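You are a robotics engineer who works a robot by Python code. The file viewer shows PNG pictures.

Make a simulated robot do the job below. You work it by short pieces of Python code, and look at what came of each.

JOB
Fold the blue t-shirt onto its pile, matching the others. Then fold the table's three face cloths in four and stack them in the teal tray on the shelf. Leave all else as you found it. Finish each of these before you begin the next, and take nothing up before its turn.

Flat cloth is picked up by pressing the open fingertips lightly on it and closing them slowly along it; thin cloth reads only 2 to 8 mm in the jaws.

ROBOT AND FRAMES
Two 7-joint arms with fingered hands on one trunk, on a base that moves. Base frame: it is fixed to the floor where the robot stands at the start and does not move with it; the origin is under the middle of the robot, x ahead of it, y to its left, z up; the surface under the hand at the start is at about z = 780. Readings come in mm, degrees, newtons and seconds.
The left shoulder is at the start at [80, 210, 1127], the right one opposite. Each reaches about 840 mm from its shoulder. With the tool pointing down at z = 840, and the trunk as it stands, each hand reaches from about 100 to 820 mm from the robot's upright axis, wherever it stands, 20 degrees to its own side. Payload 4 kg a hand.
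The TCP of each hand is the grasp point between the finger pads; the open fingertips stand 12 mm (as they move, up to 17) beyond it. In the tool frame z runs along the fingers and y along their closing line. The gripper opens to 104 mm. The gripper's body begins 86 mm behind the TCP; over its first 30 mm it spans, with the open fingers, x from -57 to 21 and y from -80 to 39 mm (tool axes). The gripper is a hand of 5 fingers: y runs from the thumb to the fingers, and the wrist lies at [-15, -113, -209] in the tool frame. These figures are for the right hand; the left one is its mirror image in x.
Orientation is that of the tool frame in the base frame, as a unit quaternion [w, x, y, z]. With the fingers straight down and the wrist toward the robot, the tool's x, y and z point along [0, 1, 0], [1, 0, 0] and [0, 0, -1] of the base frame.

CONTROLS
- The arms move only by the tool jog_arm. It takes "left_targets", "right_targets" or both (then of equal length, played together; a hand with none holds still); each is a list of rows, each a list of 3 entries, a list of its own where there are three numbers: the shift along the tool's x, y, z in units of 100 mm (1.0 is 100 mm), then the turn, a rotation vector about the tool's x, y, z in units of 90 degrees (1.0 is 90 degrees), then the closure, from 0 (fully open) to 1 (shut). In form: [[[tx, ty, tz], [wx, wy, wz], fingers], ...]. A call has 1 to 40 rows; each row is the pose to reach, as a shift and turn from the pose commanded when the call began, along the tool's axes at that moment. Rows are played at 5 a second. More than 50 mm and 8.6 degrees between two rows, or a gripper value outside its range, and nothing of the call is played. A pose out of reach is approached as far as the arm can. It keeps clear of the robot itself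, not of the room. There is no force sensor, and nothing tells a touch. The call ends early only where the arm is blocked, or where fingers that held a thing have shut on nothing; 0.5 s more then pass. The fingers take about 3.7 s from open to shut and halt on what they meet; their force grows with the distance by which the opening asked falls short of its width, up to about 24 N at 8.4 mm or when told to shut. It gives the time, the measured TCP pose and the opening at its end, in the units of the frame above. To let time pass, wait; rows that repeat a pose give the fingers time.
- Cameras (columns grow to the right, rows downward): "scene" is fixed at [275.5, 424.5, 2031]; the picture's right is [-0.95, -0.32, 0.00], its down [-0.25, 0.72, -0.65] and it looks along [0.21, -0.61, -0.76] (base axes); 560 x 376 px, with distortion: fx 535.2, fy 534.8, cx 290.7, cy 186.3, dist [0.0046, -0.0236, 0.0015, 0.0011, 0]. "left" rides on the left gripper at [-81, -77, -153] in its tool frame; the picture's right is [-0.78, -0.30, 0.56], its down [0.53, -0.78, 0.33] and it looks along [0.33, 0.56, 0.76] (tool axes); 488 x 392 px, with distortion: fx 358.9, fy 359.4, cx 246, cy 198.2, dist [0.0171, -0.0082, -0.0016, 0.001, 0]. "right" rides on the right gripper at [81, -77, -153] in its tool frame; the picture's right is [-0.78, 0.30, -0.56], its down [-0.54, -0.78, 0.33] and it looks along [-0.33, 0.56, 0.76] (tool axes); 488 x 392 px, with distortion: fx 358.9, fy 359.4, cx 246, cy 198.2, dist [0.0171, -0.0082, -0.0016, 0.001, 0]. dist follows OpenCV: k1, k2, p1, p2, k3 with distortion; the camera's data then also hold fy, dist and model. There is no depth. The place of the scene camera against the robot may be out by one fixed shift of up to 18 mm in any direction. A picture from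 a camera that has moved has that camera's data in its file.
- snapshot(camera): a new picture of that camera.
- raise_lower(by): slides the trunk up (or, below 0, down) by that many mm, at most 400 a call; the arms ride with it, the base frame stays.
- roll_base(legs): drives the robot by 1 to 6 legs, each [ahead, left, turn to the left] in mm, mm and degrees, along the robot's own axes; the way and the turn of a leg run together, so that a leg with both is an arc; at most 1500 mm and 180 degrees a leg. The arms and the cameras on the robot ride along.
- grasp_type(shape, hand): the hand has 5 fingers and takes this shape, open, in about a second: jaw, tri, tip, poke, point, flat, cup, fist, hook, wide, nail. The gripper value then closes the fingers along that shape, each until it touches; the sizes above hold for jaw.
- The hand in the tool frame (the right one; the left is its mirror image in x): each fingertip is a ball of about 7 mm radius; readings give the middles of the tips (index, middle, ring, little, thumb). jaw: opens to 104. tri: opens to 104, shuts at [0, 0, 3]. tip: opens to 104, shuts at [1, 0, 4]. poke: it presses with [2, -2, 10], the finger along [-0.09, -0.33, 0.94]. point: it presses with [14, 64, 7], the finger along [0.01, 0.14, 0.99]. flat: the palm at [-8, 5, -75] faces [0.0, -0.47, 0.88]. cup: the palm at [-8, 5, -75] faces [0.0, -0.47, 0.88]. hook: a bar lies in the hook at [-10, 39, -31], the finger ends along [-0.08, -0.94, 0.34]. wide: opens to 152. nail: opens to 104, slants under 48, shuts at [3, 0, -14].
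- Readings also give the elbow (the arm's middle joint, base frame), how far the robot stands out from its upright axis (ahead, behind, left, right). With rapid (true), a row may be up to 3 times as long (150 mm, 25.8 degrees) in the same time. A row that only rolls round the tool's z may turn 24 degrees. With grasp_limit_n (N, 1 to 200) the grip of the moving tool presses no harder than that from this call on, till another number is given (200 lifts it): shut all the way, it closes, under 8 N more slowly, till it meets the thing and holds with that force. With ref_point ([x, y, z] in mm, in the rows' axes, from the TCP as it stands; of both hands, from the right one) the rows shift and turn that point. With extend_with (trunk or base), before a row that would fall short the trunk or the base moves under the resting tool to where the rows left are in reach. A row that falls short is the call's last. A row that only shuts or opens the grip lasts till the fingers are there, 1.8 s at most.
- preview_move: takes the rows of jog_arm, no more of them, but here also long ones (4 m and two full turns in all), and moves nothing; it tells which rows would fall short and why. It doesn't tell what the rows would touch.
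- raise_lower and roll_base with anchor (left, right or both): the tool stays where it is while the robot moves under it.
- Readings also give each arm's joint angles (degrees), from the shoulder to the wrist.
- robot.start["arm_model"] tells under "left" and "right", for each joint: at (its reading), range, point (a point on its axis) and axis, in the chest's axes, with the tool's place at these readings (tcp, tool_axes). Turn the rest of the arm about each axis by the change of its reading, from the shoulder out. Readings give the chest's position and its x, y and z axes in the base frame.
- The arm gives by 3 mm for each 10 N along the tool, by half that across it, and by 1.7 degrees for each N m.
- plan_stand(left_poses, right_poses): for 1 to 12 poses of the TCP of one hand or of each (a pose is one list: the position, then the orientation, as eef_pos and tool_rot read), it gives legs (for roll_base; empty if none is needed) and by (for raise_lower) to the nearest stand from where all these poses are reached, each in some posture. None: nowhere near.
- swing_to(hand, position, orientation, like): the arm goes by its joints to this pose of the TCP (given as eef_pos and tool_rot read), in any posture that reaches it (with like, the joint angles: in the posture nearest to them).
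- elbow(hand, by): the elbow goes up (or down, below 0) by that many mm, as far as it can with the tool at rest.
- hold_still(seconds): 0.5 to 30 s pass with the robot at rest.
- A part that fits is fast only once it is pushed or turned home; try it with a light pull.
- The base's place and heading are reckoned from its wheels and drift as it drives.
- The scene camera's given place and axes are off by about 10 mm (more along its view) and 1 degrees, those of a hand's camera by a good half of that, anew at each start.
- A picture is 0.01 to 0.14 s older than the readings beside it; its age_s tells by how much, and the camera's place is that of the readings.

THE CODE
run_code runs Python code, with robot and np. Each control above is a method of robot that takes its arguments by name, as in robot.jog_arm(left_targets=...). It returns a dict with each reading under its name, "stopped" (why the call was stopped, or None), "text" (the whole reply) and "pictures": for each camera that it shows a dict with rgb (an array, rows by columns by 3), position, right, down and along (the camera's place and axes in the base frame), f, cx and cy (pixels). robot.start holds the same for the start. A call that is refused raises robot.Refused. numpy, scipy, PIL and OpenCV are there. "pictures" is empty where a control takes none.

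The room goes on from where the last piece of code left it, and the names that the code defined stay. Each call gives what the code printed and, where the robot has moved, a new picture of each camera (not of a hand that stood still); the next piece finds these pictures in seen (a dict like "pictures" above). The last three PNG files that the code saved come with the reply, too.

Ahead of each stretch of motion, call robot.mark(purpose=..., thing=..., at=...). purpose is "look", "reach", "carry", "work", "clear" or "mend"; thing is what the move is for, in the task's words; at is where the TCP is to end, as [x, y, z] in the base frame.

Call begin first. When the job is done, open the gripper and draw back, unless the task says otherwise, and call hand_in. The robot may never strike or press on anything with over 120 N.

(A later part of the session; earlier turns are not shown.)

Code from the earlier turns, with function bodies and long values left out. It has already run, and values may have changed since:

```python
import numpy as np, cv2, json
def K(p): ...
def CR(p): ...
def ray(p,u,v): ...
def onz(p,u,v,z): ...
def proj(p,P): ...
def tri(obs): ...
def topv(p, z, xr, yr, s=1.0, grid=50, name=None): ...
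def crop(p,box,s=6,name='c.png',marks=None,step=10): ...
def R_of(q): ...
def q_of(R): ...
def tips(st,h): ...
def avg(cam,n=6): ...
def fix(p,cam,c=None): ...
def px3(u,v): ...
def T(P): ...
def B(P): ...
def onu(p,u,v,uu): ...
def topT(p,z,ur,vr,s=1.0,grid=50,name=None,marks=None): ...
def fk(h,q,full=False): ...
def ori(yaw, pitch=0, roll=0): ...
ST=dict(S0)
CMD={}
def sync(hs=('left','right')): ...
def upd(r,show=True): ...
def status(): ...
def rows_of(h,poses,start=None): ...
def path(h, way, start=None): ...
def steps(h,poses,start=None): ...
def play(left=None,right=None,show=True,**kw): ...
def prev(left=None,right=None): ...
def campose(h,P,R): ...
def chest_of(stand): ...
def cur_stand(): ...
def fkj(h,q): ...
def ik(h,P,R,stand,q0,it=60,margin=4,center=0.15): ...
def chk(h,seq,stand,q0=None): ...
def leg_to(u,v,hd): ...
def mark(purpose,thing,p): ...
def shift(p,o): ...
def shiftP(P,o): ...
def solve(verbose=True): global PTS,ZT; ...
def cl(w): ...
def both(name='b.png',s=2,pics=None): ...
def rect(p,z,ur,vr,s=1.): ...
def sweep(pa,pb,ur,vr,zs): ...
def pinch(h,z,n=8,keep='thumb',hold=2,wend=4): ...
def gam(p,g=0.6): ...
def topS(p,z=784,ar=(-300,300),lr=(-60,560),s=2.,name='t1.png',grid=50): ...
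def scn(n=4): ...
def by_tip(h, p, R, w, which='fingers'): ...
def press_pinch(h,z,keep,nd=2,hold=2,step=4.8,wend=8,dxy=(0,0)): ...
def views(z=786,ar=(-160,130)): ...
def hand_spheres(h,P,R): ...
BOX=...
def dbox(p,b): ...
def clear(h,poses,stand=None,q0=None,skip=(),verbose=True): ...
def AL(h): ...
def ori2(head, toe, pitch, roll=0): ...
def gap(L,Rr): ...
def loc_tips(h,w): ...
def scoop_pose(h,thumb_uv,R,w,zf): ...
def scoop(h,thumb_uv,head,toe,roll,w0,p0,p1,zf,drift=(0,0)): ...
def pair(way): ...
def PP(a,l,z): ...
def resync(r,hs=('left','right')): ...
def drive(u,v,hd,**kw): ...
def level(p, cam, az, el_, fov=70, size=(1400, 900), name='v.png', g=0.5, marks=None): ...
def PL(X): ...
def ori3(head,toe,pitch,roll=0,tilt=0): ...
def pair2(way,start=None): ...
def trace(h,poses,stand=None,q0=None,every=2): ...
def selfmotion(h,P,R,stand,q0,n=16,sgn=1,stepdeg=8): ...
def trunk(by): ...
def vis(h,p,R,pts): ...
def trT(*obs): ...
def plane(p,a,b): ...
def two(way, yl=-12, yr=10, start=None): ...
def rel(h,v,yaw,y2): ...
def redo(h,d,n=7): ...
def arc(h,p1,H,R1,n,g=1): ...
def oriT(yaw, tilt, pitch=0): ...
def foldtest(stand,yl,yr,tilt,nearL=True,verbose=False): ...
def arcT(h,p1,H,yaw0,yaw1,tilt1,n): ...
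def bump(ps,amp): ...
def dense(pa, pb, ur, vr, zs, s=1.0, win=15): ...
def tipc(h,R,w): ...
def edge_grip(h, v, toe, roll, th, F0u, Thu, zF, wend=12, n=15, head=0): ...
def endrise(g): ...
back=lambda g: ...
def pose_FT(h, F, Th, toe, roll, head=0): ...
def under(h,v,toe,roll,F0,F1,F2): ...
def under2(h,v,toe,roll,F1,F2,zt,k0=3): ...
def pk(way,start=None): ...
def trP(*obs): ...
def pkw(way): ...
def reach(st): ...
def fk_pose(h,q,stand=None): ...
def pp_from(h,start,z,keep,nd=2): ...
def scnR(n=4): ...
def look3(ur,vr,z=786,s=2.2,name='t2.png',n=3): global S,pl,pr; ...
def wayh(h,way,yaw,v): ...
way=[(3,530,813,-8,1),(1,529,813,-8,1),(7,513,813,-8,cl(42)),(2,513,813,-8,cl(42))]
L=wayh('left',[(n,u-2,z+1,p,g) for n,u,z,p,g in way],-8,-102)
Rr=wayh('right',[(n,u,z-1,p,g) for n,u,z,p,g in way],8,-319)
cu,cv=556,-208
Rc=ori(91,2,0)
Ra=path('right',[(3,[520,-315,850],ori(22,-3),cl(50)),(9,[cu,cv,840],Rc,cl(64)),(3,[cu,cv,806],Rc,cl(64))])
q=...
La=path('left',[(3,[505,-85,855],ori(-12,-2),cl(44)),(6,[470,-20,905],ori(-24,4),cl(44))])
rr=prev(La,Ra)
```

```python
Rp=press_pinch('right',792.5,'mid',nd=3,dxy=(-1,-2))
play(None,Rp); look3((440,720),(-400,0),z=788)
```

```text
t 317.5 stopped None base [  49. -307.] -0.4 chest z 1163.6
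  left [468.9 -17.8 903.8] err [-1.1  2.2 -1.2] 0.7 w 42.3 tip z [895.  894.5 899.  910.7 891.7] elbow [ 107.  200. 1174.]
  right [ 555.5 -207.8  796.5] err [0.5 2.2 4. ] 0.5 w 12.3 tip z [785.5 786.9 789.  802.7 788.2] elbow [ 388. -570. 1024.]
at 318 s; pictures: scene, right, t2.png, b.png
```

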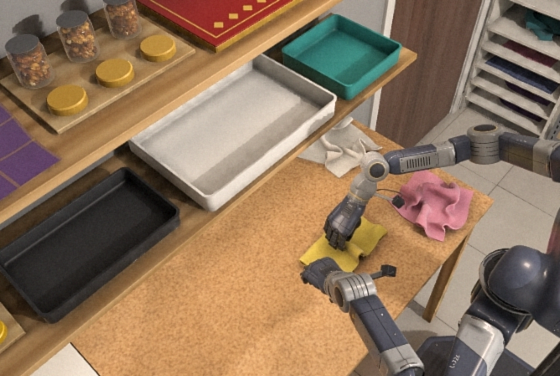

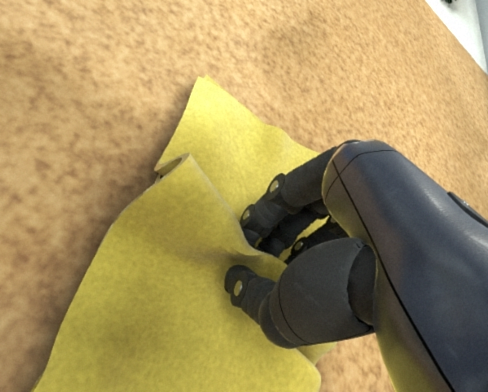

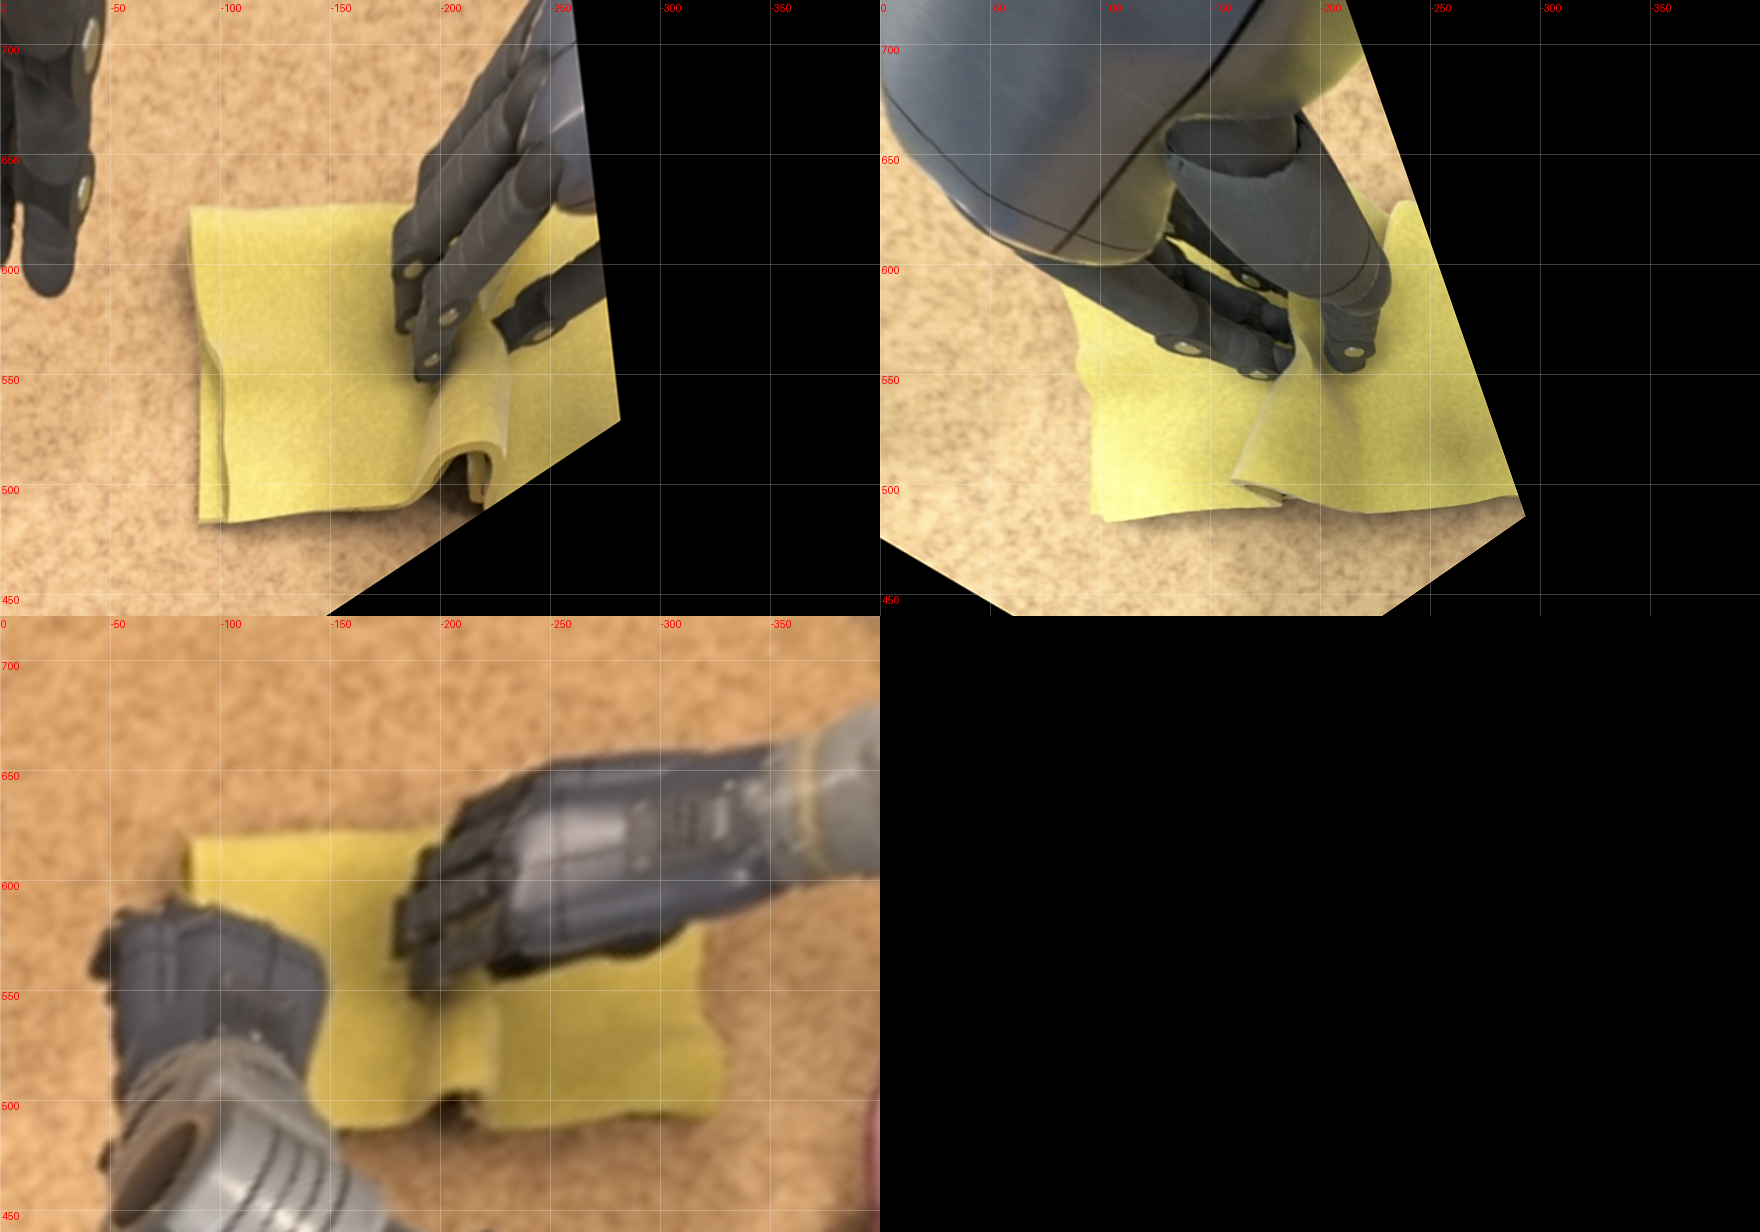

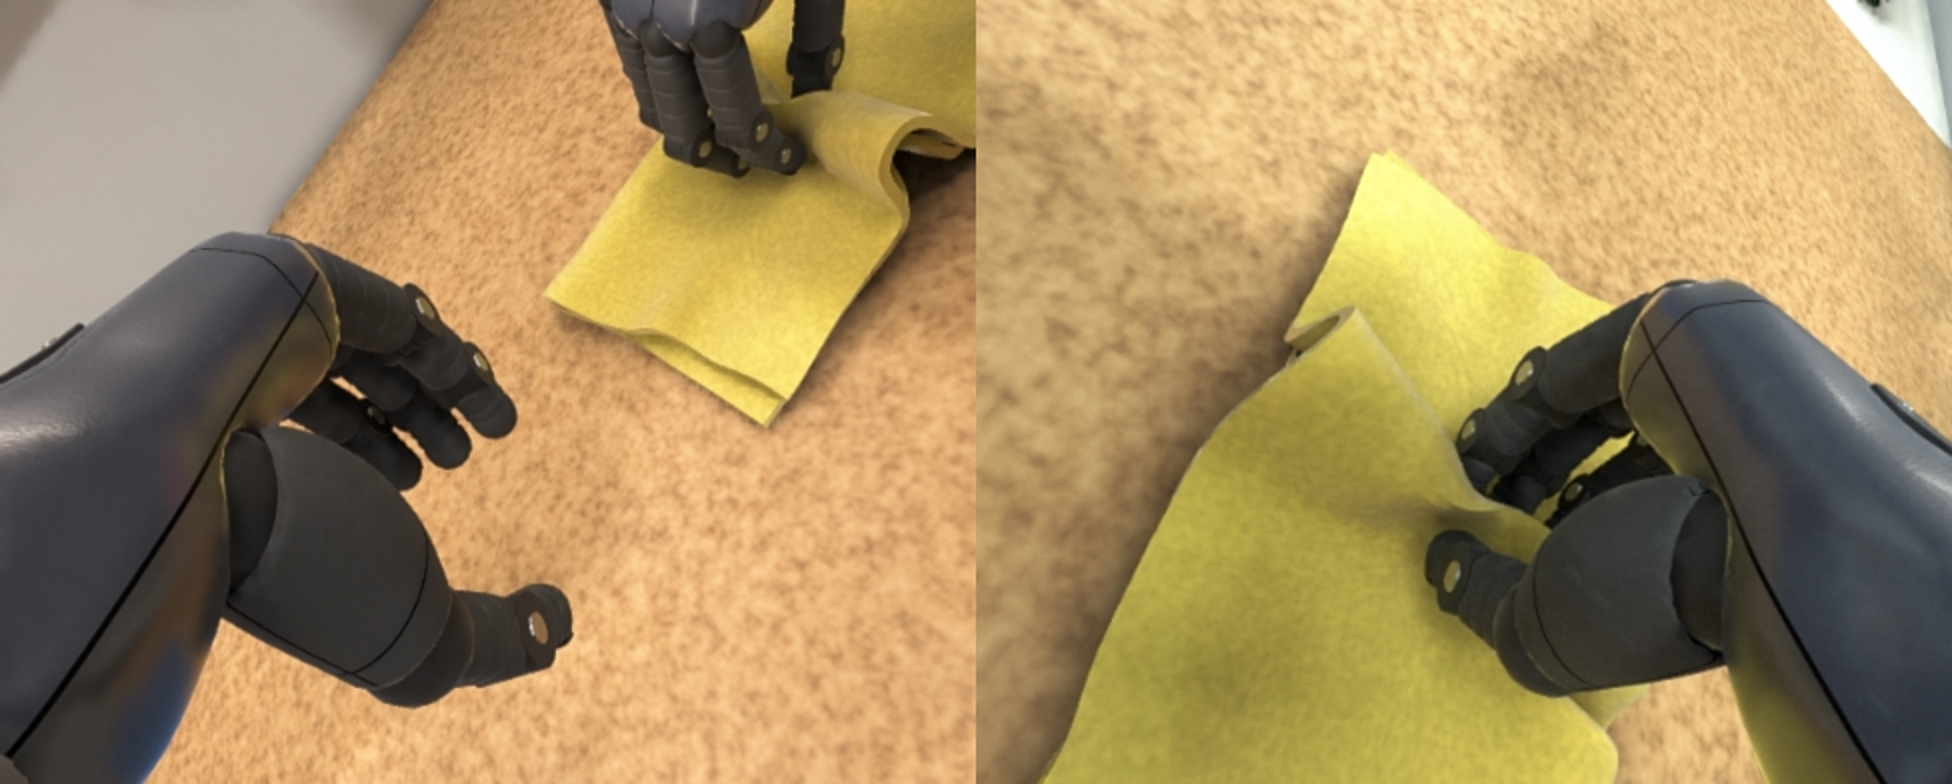

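```python
st=cur_stand()
TU,TV=778,-429
def tray_path(start=None,zl=0):
    return path('right',[(7,[530,-225,960],ori(88,3),1),(12,[470,-380,1200],ori(20,20),1),(7,[520,TV,1385],ori(0,42),1),(7,[720,TV,1375],ori(0,50),1),(4,[800,TV,1330],ori(0,50),1),(6,[770,TV,1250],ori(0,36),1),(5,[730,TV,1205],ori(0,18),1)],start)
Tp=tray_path()
BOX['tray_near']=([663,-545,1175],[671,-313,1221])
for dz in (0,70,140):
    s2=(st[0],st[1],st[2],st[3]+dz); print('chest',s2[3])
    q=np.array(ST['right_joint angles']); 
    for i,(P,R,g) in enumerate(Tp):
        q,e,pts=ik('right',P,R,s2,q,it=20 if i else 60)
        if i%4==3: print('  ',T(P).round(),q.round(0),round(e,1),'elbow',pts[3].round(),'wrist',pts[5].round())
    clear('right',Tp,s2,skip=('table',))
```

```text
chest 1163.6
   [ 544. -216.  873.] [ 10.  66. -73.  68.  86. -65. -41.] 0.0 elbow [ 390. -585. 1036.] wrist [ 557. -339. 1076.]
   [ 525. -230.  981.] [ 16.  75. -68.  83.  86. -70. -22.] 0.0 elbow [ 397. -613. 1077.] wrist [ 520. -360. 1182.]
   [ 500. -278. 1060.] [ 28.  82. -65. 105.  75. -71.  12.] 0.0 elbow [ 377. -674. 1113.] wrist [ 432. -410. 1246.]
   [ 477. -343. 1136.] [ 39.  94. -56. 118.  74. -80.  41.] 0.0 elbow [ 346. -721. 1175.] wrist [ 350. -450. 1306.]
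   [ 471. -389. 1227.] [ 44. 108. -43. 117.  76. -93.  58.] 0.1 elbow [ 325. -727. 1245.] wrist [ 297. -458. 1375.]
   [ 498. -423. 1358.] [  39.  117.  -33.  103.   64. -102.   52.] 0.0 elbow [ 331. -699. 1287.] wrist [ 287. -458. 1462.]
   [ 562. -429. 1384.] [ 30. 112. -38.  98.  43. -99.  48.] 0.2 elbow [ 365. -672. 1260.] wrist [ 335. -444. 1455.]
   [ 693. -429. 1378.] [ 18.  98. -38.  80.  22. -79.  35.] 0.0 elbow [ 407. -621. 1193.] wrist [ 461. -444. 1430.]
   [ 792. -429. 1343.] [  9.  92. -35.  62.  13. -62.  29.] 0.0 elbow [ 420. -578. 1160.] wrist [ 559. -444. 1391.]
   [ 790. -429. 1289.] [  8.  87. -32.  64.  12. -67.  26.] 0.0 elbow [ 420. -571. 1133.] wrist [ 564. -444. 1365.]
   [ 762. -429. 1238.] [  8.  84. -31.  68.  15. -78.  24.] 0.0 elbow [ 418. -572. 1119.] wrist [ 554. -444. 1354.]
   [ 730. -429. 1205.] [ 11.  89. -36.  66.  28. -89.  27.] 0.0 elbow [ 418. -587. 1144.] wrist [ 557. -444. 1369.]
right ik err 0.3 {'shelf': (35, 46, 7), 'upper': (-17, 31, 4), 'tray_near': (-4, 46, 7)} q [ 11.  89. -36.  66.  28. -89.  27.]
chest 1233.6
   [ 544. -216.  873.] [  9.  58. -74.  62.  83. -60. -48.] 0.0 elbow [ 373. -576. 1073.] wrist [ 557. -339. 1076.]
   [ 525. -230.  981.] [ 16.  65. -70.  82.  79. -66. -27.] 0.0 elbow [ 378. -612. 1101.] wrist [ 520. -360. 1182.]
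   [ 500. -278. 1060.] [ 30.  69. -70. 107.  64. -68.   9.] 0.0 elbow [ 357. -671. 1119.] wrist [ 432. -410. 1246.]
   [ 477. -343. 1136.] [ 40.  81. -65. 125.  60. -77.  41.] 0.0 elbow [ 338. -723. 1181.] wrist [ 350. -450. 1306.]
   [ 471. -389. 1227.] [ 46. 101. -53. 128.  67. -87.  64.] 0.1 elbow [ 318. -743. 1282.] wrist [ 297. -457. 1375.]
   [ 498. -423. 1358.] [ 45. 112. -40. 116.  63. -97.  61.] 0.2 elbow [ 318. -727. 1330.] wrist [ 287. -458. 1461.]
   [ 562. -429. 1384.] [ 37. 107. -46. 110.  43. -94.  59.] 0.1 elbow [ 348. -706. 1307.] wrist [ 335. -444. 1455.]
   [ 693. -429. 1378.] [ 26.  93. -50.  90.  23. -75.  47.] 0.0 elbow [ 387. -665. 1240.] wrist [ 461. -444. 1430.]
   [ 792. -429. 1343.] [ 18.  87. -49.  71.  14. -58.  42.] 0.0 elbow [ 406. -623. 1204.] wrist [ 559. -444. 1391.]
   [ 790. -429. 1289.] [ 17.  82. -47.  72.  15. -62.  38.] 0.0 elbow [ 404. -617. 1178.] wrist [ 564. -444. 1365.]
   [ 762. -429. 1238.] [ 17.  79. -46.  75.  20. -72.  36.] 0.0 elbow [ 400. -619. 1164.] wrist [ 554. -444. 1354.]
   [ 730. -429. 1205.] [ 18.  83. -49.  73.  32. -83.  35.] 0.0 elbow [ 402. -625. 1185.] wrist [ 557. -444. 1369.]
right ik err 0.2 {'shelf': (35, 46, 7), 'upper': (-17, 31, 4), 'tray_near': (-4, 46, 7)} q [ 18.  83. -49.  73.  32. -83.  35.]
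chest 1303.6
   [ 544. -216.  873.] [  5.  52. -72.  53.  83. -54. -58.] 0.0 elbow [ 357. -559. 1116.] wrist [ 557. -339. 1076.]
   [ 525. -230.  981.] [ 16.  55. -72.  78.  73. -62. -34.] 0.0 elbow [ 354. -605. 1129.] wrist [ 520. -360. 1182.]
   [ 500. -278. 1060.] [ 31.  53. -73. 106.  53. -66.   1.] 0.0 elbow [ 318. -658. 1120.] wrist [ 432. -410. 1246.]
   [ 477. -343. 1136.] [ 41.  59. -72. 127.  42. -78.  32.] 0.0 elbow [ 304. -700. 1146.] wrist [ 350. -450. 1306.]
   [ 471. -389. 1227.] [ 46.  89. -66. 135.  50. -85.  67.] 0.1 elbow [ 320. -746. 1293.] wrist [ 297. -457. 1375.]
   [ 498. -423. 1358.] [ 48. 106. -50. 127.  56. -92.  69.] 0.1 elbow [ 310. -744. 1373.] wrist [ 287. -458. 1461.]
   [ 562. -429. 1384.] [ 42. 101. -57. 120.  38. -90.  68.] 0.1 elbow [ 335. -727. 1353.] wrist [ 335. -444. 1455.]
   [ 693. -429. 1378.] [ 32.  88. -61.  98.  19. -71.  58.] 0.0 elbow [ 369. -692. 1287.] wrist [ 461. -444. 1430.]
   [ 792. -429. 1343.] [ 23.  82. -60.  76.   9. -54.  53.] 0.0 elbow [ 390. -650. 1251.] wrist [ 559. -444. 1391.]
   [ 790. -429. 1289.] [ 22.  77. -58.  76.  11. -56.  49.] 0.0 elbow [ 387. -643. 1225.] wrist [ 564. -444. 1365.]
   [ 762. -429. 1238.] [ 23.  74. -57.  79.  18. -65.  44.] 0.0 elbow [ 382. -644. 1210.] wrist [ 554. -444. 1354.]
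   [ 730. -429. 1205.] [ 22.  76. -57.  78.  30. -76.  41.] 0.0 elbow [ 386. -644. 1223.] wrist [ 557. -444. 1369.]
right ik err 0.1 {'shelf': (35, 46, 7), 'upper': (-17, 31, 4), 'tray_near': (-4, 46, 7)} q [ 22.  76. -57.  78.  30. -76.  41.]
at 318 s; pictures: none, as the robot has not moved
```

```python
mark('work','yellow face cloth',[535,-215,960])
Ra=path('right',[(8,[535,-215,955],ori(88,3),1)])
rr=prev(None,Ra); print(gap([(*CMD['left'],0)],Ra))
if 'every row' in rr['text']:
    play(None,Ra); Pq=both('b.png',2); S=scnR(4); crop(S,(270,130,440,290),6,'c.png')
```

```text
every row is in reach
right fingertips at the last pose, as now bent (base frame): [[413.0, -385.0, 954.0], [428.0, -393.0, 954.0], [442.0, -403.0, 958.0], [454.0, -409.0, 970.0], [408.0, -407.0, 956.0]]
(73, 4, 2, 2)
t 319.7 stopped None base [  49. -307.] -0.4 chest z 1163.2
  left [469.1 -17.7 903.8] err [-0.9  2.3 -1.2] 0.7 w 42.3 tip z [895.  894.5 899.  910.7 891.7] elbow [ 107.  201. 1173.]
  right [ 533.8 -214.4  957.1] err [-1.2  0.6  2.1] 0.4 w 10.0 tip z [946.1 947.2 949.7 963.3 948.3] elbow [ 407. -604. 1099.]
at 320 s; pictures: scene, right, b.png, c.png
```

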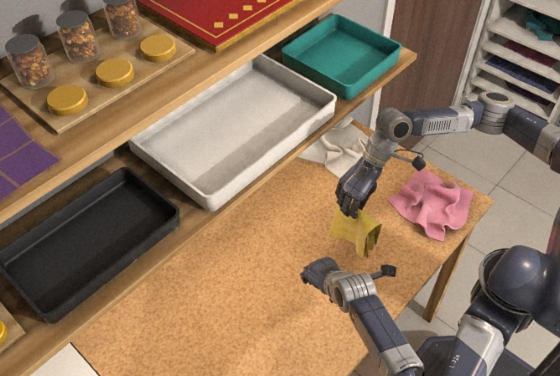

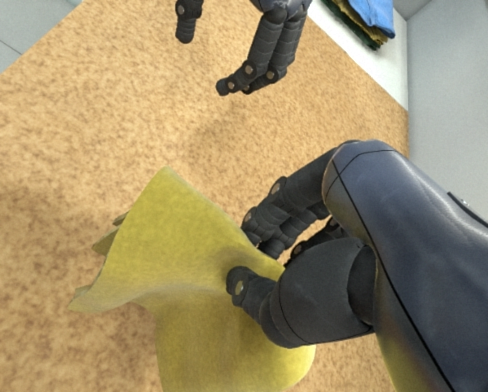

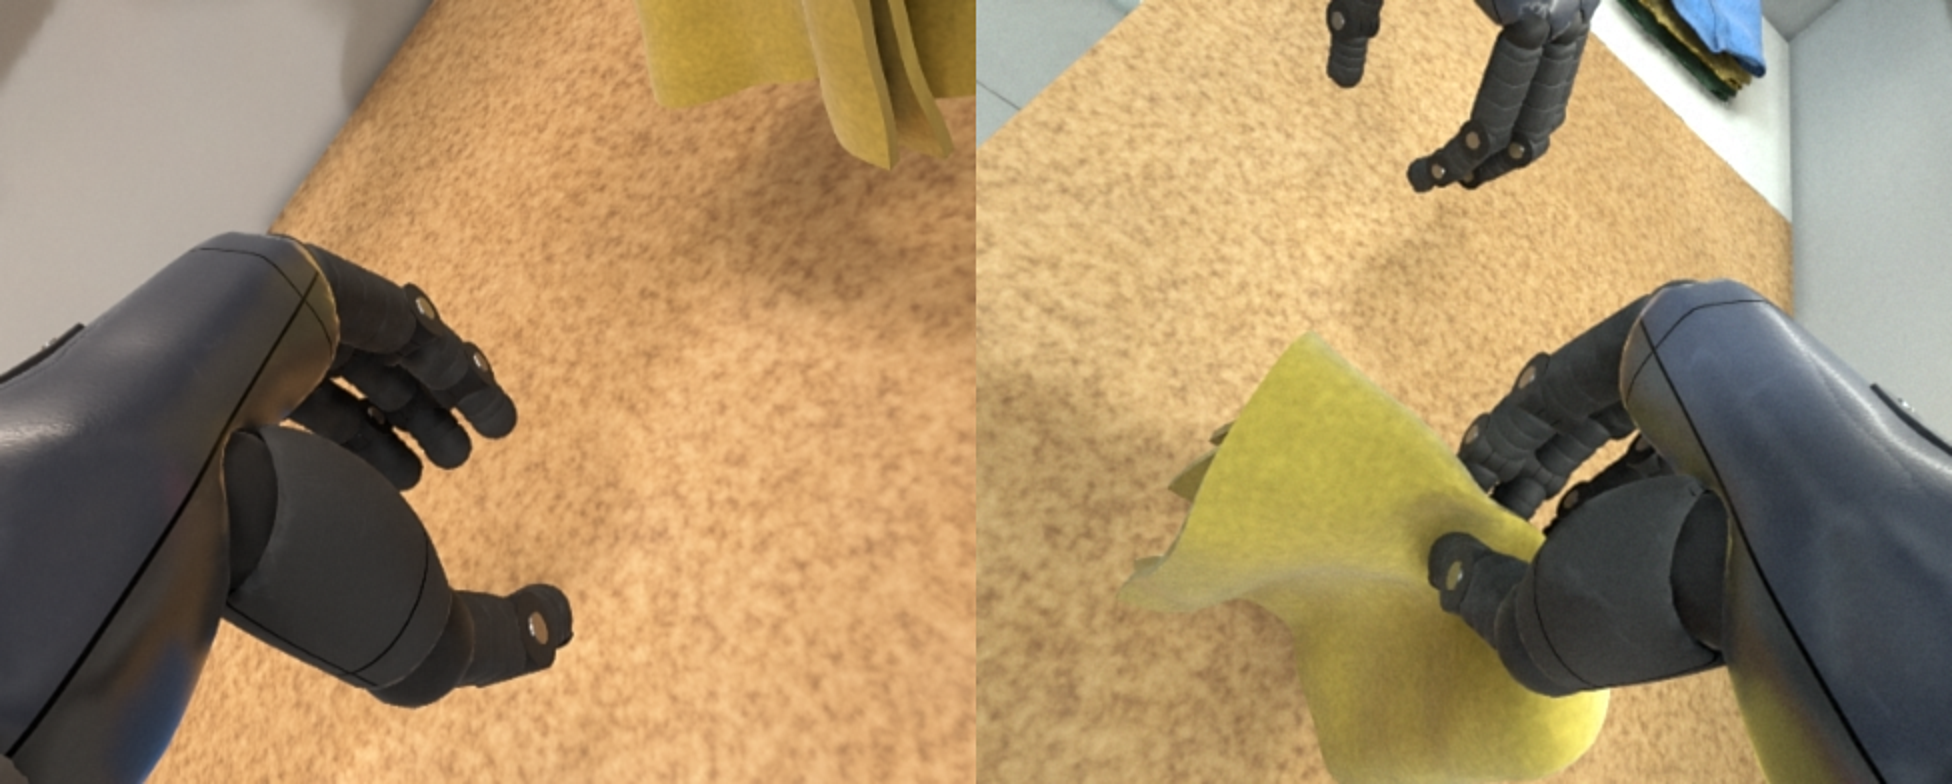

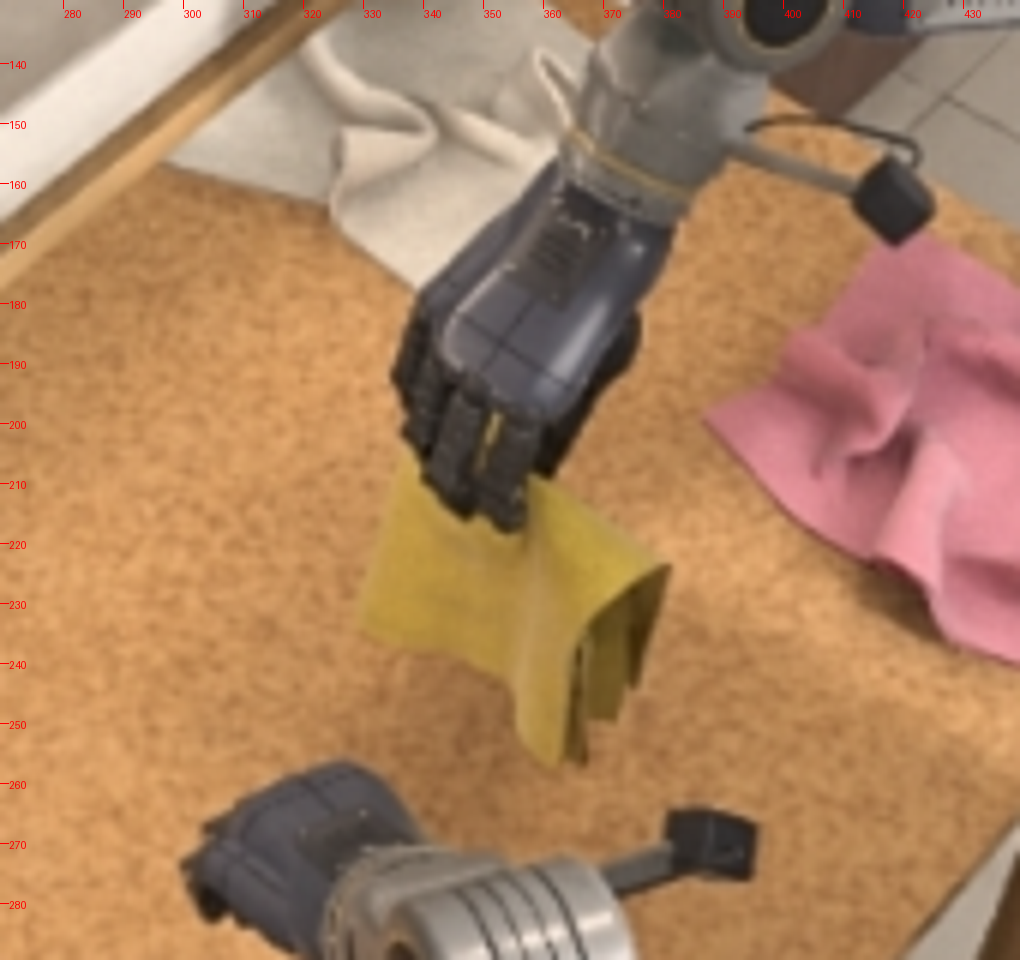

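```python
pl=fix(avg('left',3),'left'); pr=fix(avg('right',3),'right')
print('TCP',T(ST['right_eef_pos']).round())
print('finger half spine corner',trT((S,329,234.5),(pl,335,52)))
print('finger half near corner outer',trT((S,362,257),(pl,444,83),(pr,118,220)))
print('finger half near corner inner',trT((S,367,257),(pl,474,77),(pr,97,245)))
print('thumb half near corner',trT((S,375,244),(pr,73,300)),trT((S,372,249),(pr,82,283)))
print('crest near end',trT((S,381,224),(pr,168,167)))
for z in (840,860,880,900): print(z,[T(onz(pr,x,y,z)).round()[:2].tolist() for x,y in ((175,391),(160,315),(270,391),(315,350))])
q=level(Pq['right'],'right',50,-55,fov=80,size=(1200,1000),name='v.png',g=.8)
```

```text
TCP [ 534. -214.  957.]
finger half spine corner (array([ 591.4, -181.2,  829.9]), array([0., 0.]))
finger half near corner outer (array([ 476.4, -172.3,  847.2]), array([2.1, 1.2, 1.3]))
finger half near corner inner (array([ 472.8, -191. ,  829.8]), array([2.6, 0.8, 2.3]))
thumb half near corner (array([ 477.7, -235.1,  837. ]), array([0.8, 0.8])) (array([ 477.3, -221. ,  830.1]), array([1.7, 1.7]))
crest near end (array([ 462.9, -204.3,  980.2]), array([7.5, 7.5]))
840 [[571.0, -265.0], [539.0, -221.0], [654.0, -240.0], [699.0, -190.0]]
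860 [[562.0, -267.0], [533.0, -227.0], [639.0, -244.0], [680.0, -198.0]]
880 [[553.0, -269.0], [526.0, -232.0], [624.0, -248.0], [662.0, -206.0]]
900 [[544.0, -272.0], [519.0, -238.0], [609.0, -253.0], [643.0, -214.0]]
at 322 s; pictures: v.png
```

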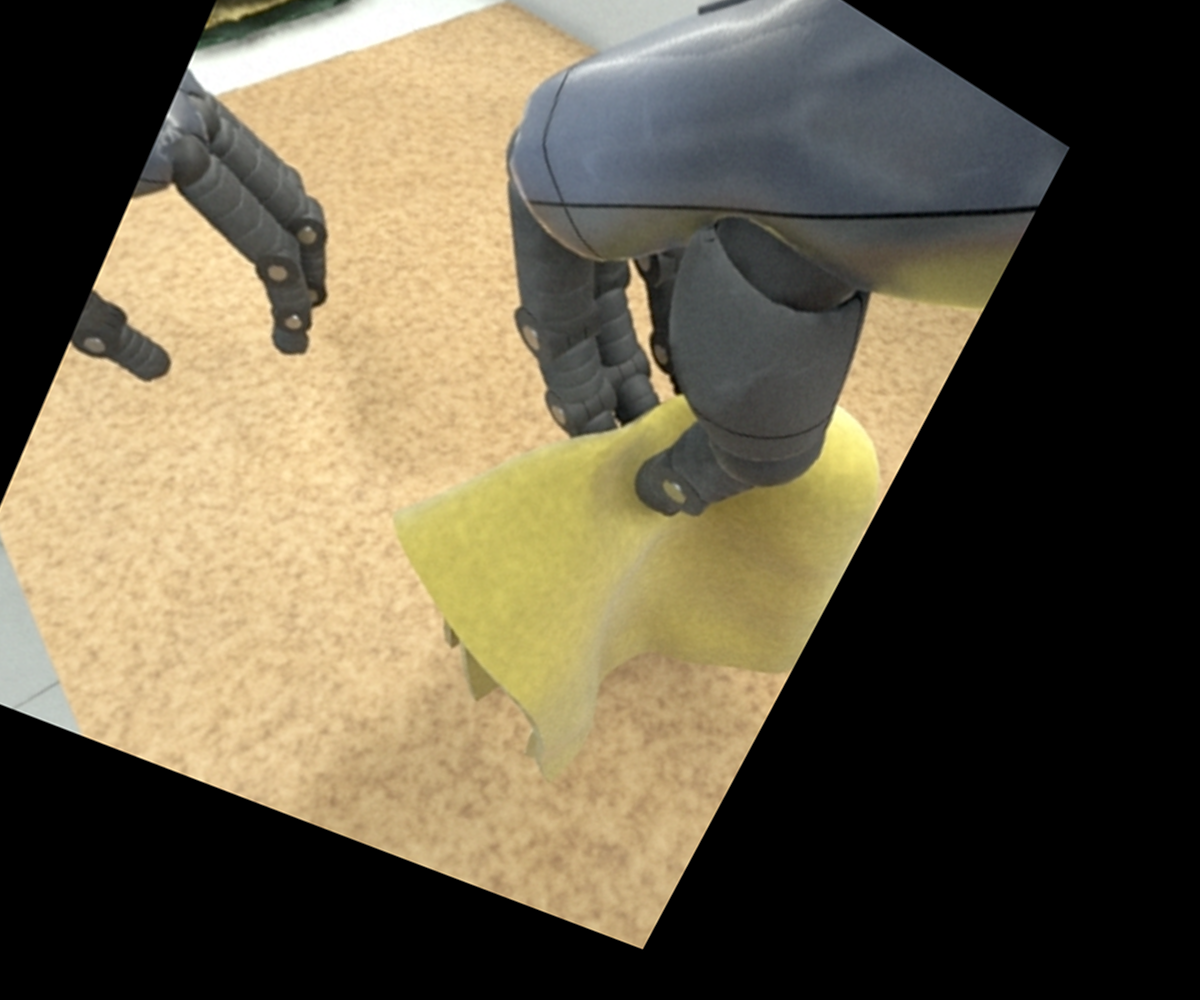

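```python
Ra=path('right',[(10,[490,-320,1130],ori(35,22),1),(10,[560,TV,1368],ori(0,54),1)])
rr=prev(None,Ra); print(steps('right',Ra),gap([(*CMD['left'],0)],Ra)); clear('right',Ra)
if 'every row' in rr['text']:
    mark('carry','yellow face cloth',[748,TV,1216])
    play(None,Ra); Pq=both('b.png',2); S=scnR(4); crop(S,(260,0,480,170),5,'c.png')
```

```text
every row is in reach
right fingertips at the last pose, as now bent (base frame): [[362.0, -610.0, 1379.0], [355.0, -625.0, 1379.0], [344.0, -639.0, 1376.0], [329.0, -649.0, 1384.0], [347.0, -609.0, 1364.0]]
(np.float64(36.2), np.float64(5.6)) (90, 0, 2, 2)
right ik err 0.1 {'shelf': (53, 0, 9)} q [ 33. 106. -41. 109.  34. -94.  53.]
t 326.7 stopped None base [  49. -307.] -0.4 chest z 1162.3
  left [469.1 -18.2 903.9] err [-0.9  1.8 -1.1] 0.7 w 42.3 tip z [895.1 894.6 899.1 910.8 891.8] elbow [ 107.  200. 1173.]
  right [ 556.4 -430.1 1369.4] err [-3.6 -1.1  1.4] 0.5 w 8.2 tip z [1370.2 1372.5 1368.7 1376.1 1359.3] elbow [ 361. -694. 1233.]
at 327 s; pictures: scene, right, b.png, c.png
```

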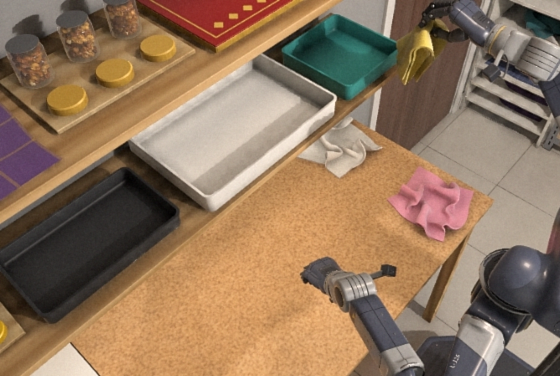

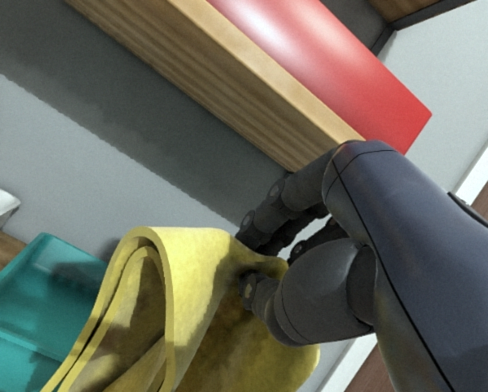

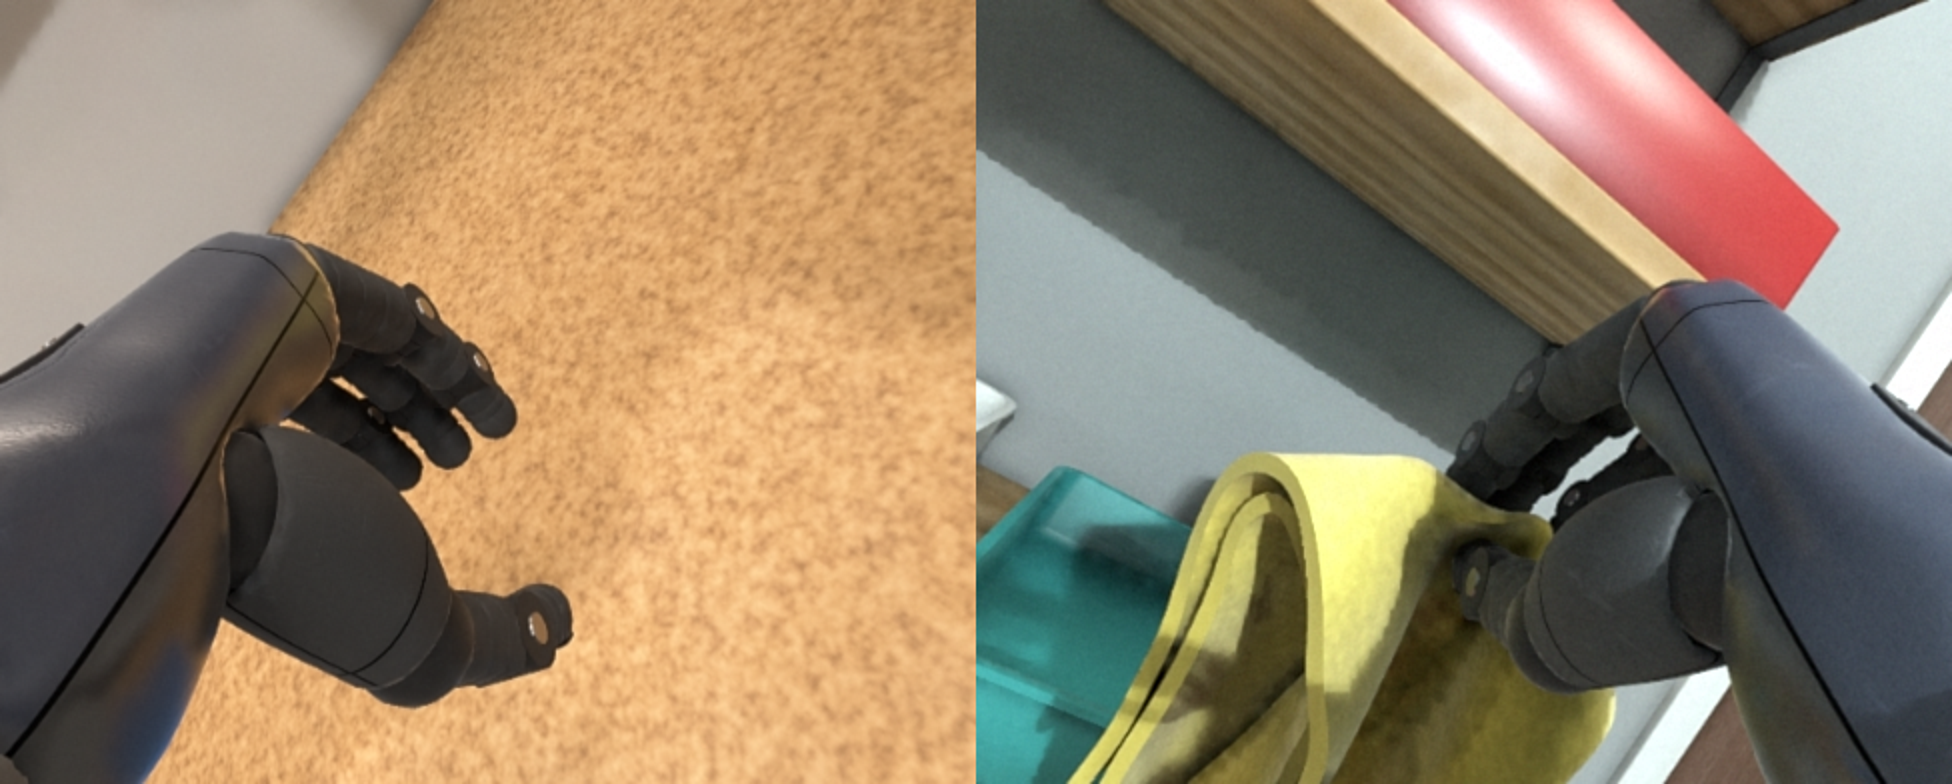

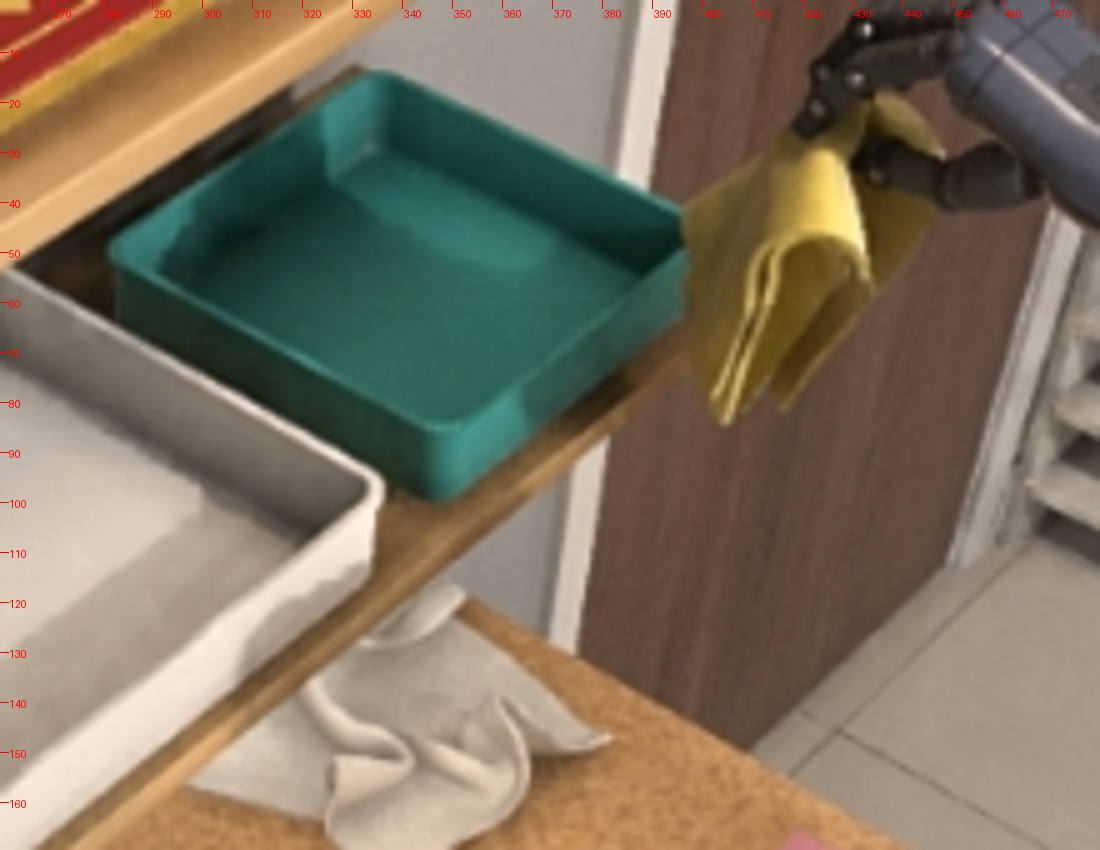

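```python
pr=fix(avg('right',3),'right')
def onv(p,x,y,v):
    d=T(ray(p,x,y)); o=T(p['position']); return (o+d*(v-o[1])/d[1]).round()
def onu(p,x,y,u):
    d=T(ray(p,x,y)); o=T(p['position']); return (o+d*(u-o[0])/d[0]).round()
print('cam',T(pr['position']).round())
for v in (-360,-370,-380): print(v,onv(S,404.5,84,v),onv(S,416.5,81.5,v),onv(S,424,47,v))
for v in (-490,-500): print(v,onv(S,396,41,v),onv(S,448,33,v))
print('crest left',trT((S,424,46),(pr,143,229)))
print('tray far-left rim corner',trT((S,281.5,49),(pr,42,233)))
print('white tray far-right',onz(pr,19,203,1228).round(),T(onz(pr,19,203,1228)).round())
print('upper shelf lower edge',[onu(pr,x,y,638) for x,y in ((180,5),(260,70),(345,142))])
print('tray rim (scene)',[T(onz(S,x,y,1220)).round() for x,y in ((281,49),(334,14),(397,47),(348,86))])
print('TCP in scene',proj(S,ST['right_eef_pos']).round(1),proj(S,tips(ST,'right')).round(1))
q=level(Pq['right'],'right',-10,-10,fov=90,size=(1300,1100),name='v.png',g=.7,marks=[[665,-315,1220],[891,-315,1220],[891,-543,1220],[665,-543,1220],[640,-400,1470],[640,-500,1470],[640,-300,1470]])
```

```text
cam [ 384. -347. 1399.]
-360 [ 545. -360. 1268.] [ 518. -360. 1289.] [ 518. -360. 1379.]
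-370 [ 550. -370. 1259.] [ 523. -370. 1281.] [ 522. -370. 1371.]
-380 [ 556. -380. 1250.] [ 528. -380. 1272.] [ 527. -380. 1364.]
-490 [ 658. -490. 1261.] [ 531. -490. 1340.]
-500 [ 664. -500. 1254.] [ 535. -500. 1333.]
crest left (array([ 523.4, -369.9, 1370.3]), array([2.7, 2.7]))
tray far-left rim corner (array([ 885.2, -321.3, 1219.8]), array([1.8, 1.8]))
white tray far-right [ 742. -605. 1228.] [ 917. -275. 1228.]
upper shelf lower edge [array([ 638., -325., 1480.]), array([ 638., -391., 1482.]), array([ 638., -478., 1482.])]
tray rim (scene) [array([ 888., -323., 1220.]), array([ 887., -535., 1220.]), array([ 671., -523., 1220.]), array([ 669., -320., 1220.])]
TCP in scene [[425.8  29.1]] [[420.8  25.1]
 [424.   20.7]
 [430.9  19.8]
 [439.7  15.8]
 [428.4  29.4]]
at 329 s; pictures: v.png
```

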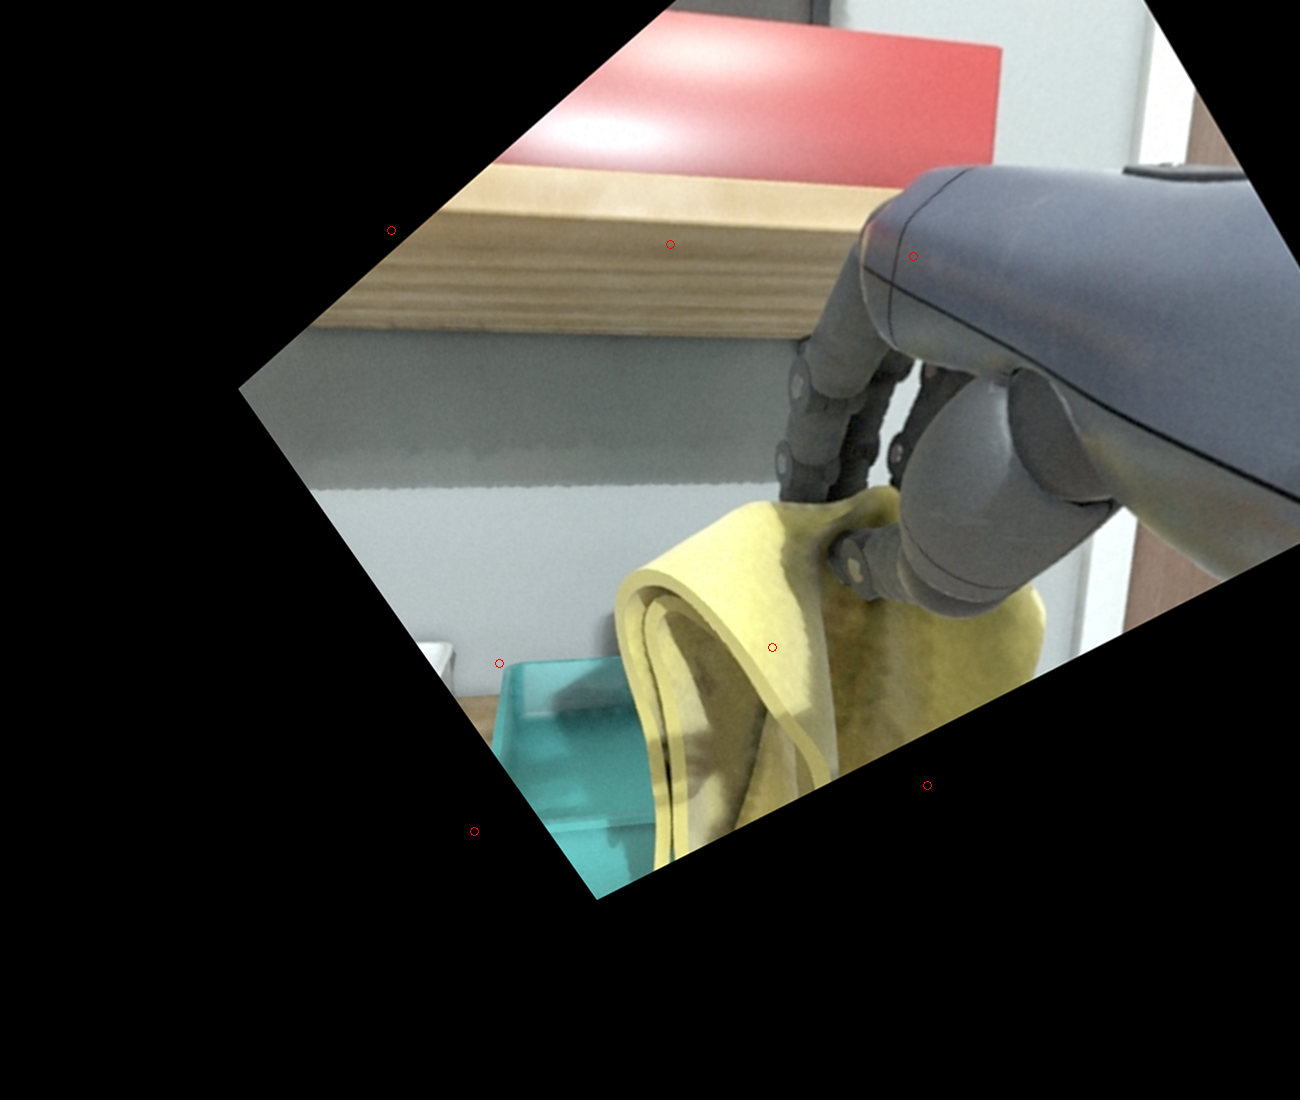

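```python
BOX['upper']=([636,-600,1478],[960,900,1510])
Ra=path('right',[(5,[700,TV,1352],ori(0,54),1),(5,[850,TV,1328],ori(0,52),1),(3,[872,TV,1298],ori(0,48),1)])
rr=prev(None,Ra); print(steps('right',Ra)); clear('right',Ra)
if 'every row' in rr['text']:
    play(None,Ra); Pq=both('b.png',2); S=scnR(4); crop(S,(260,0,440,120),6,'c.png')
```

```text
every row is in reach
right fingertips at the last pose, as now bent (base frame): [[650.0, -729.0, 1308.0], [648.0, -744.0, 1310.0], [634.0, -758.0, 1308.0], [619.0, -768.0, 1316.0], [633.0, -735.0, 1298.0]]
(np.float64(37.3), np.float64(1.3))
right ik err 0.1 {'upper': (21, 4, 4), 'wall': (34, 12, 0)} q [  2.  94. -33.  38.  10. -45.  25.]
t 332.2 stopped None base [  49. -307.] -0.4 chest z 1163.9
  left [469.  -18.  903.9] err [-1.   2.  -1.1] 0.7 w 42.3 tip z [895.1 894.6 899.1 910.8 891.8] elbow [ 106.  201. 1174.]
  right [ 869.1 -429.3 1301.7] err [-2.9 -0.3  3.7] 0.9 w 6.9 tip z [1300.3 1303.4 1300.6 1308.7 1290. ] elbow [ 416. -589. 1204.]
at 333 s; pictures: scene, right, b.png, c.png
```

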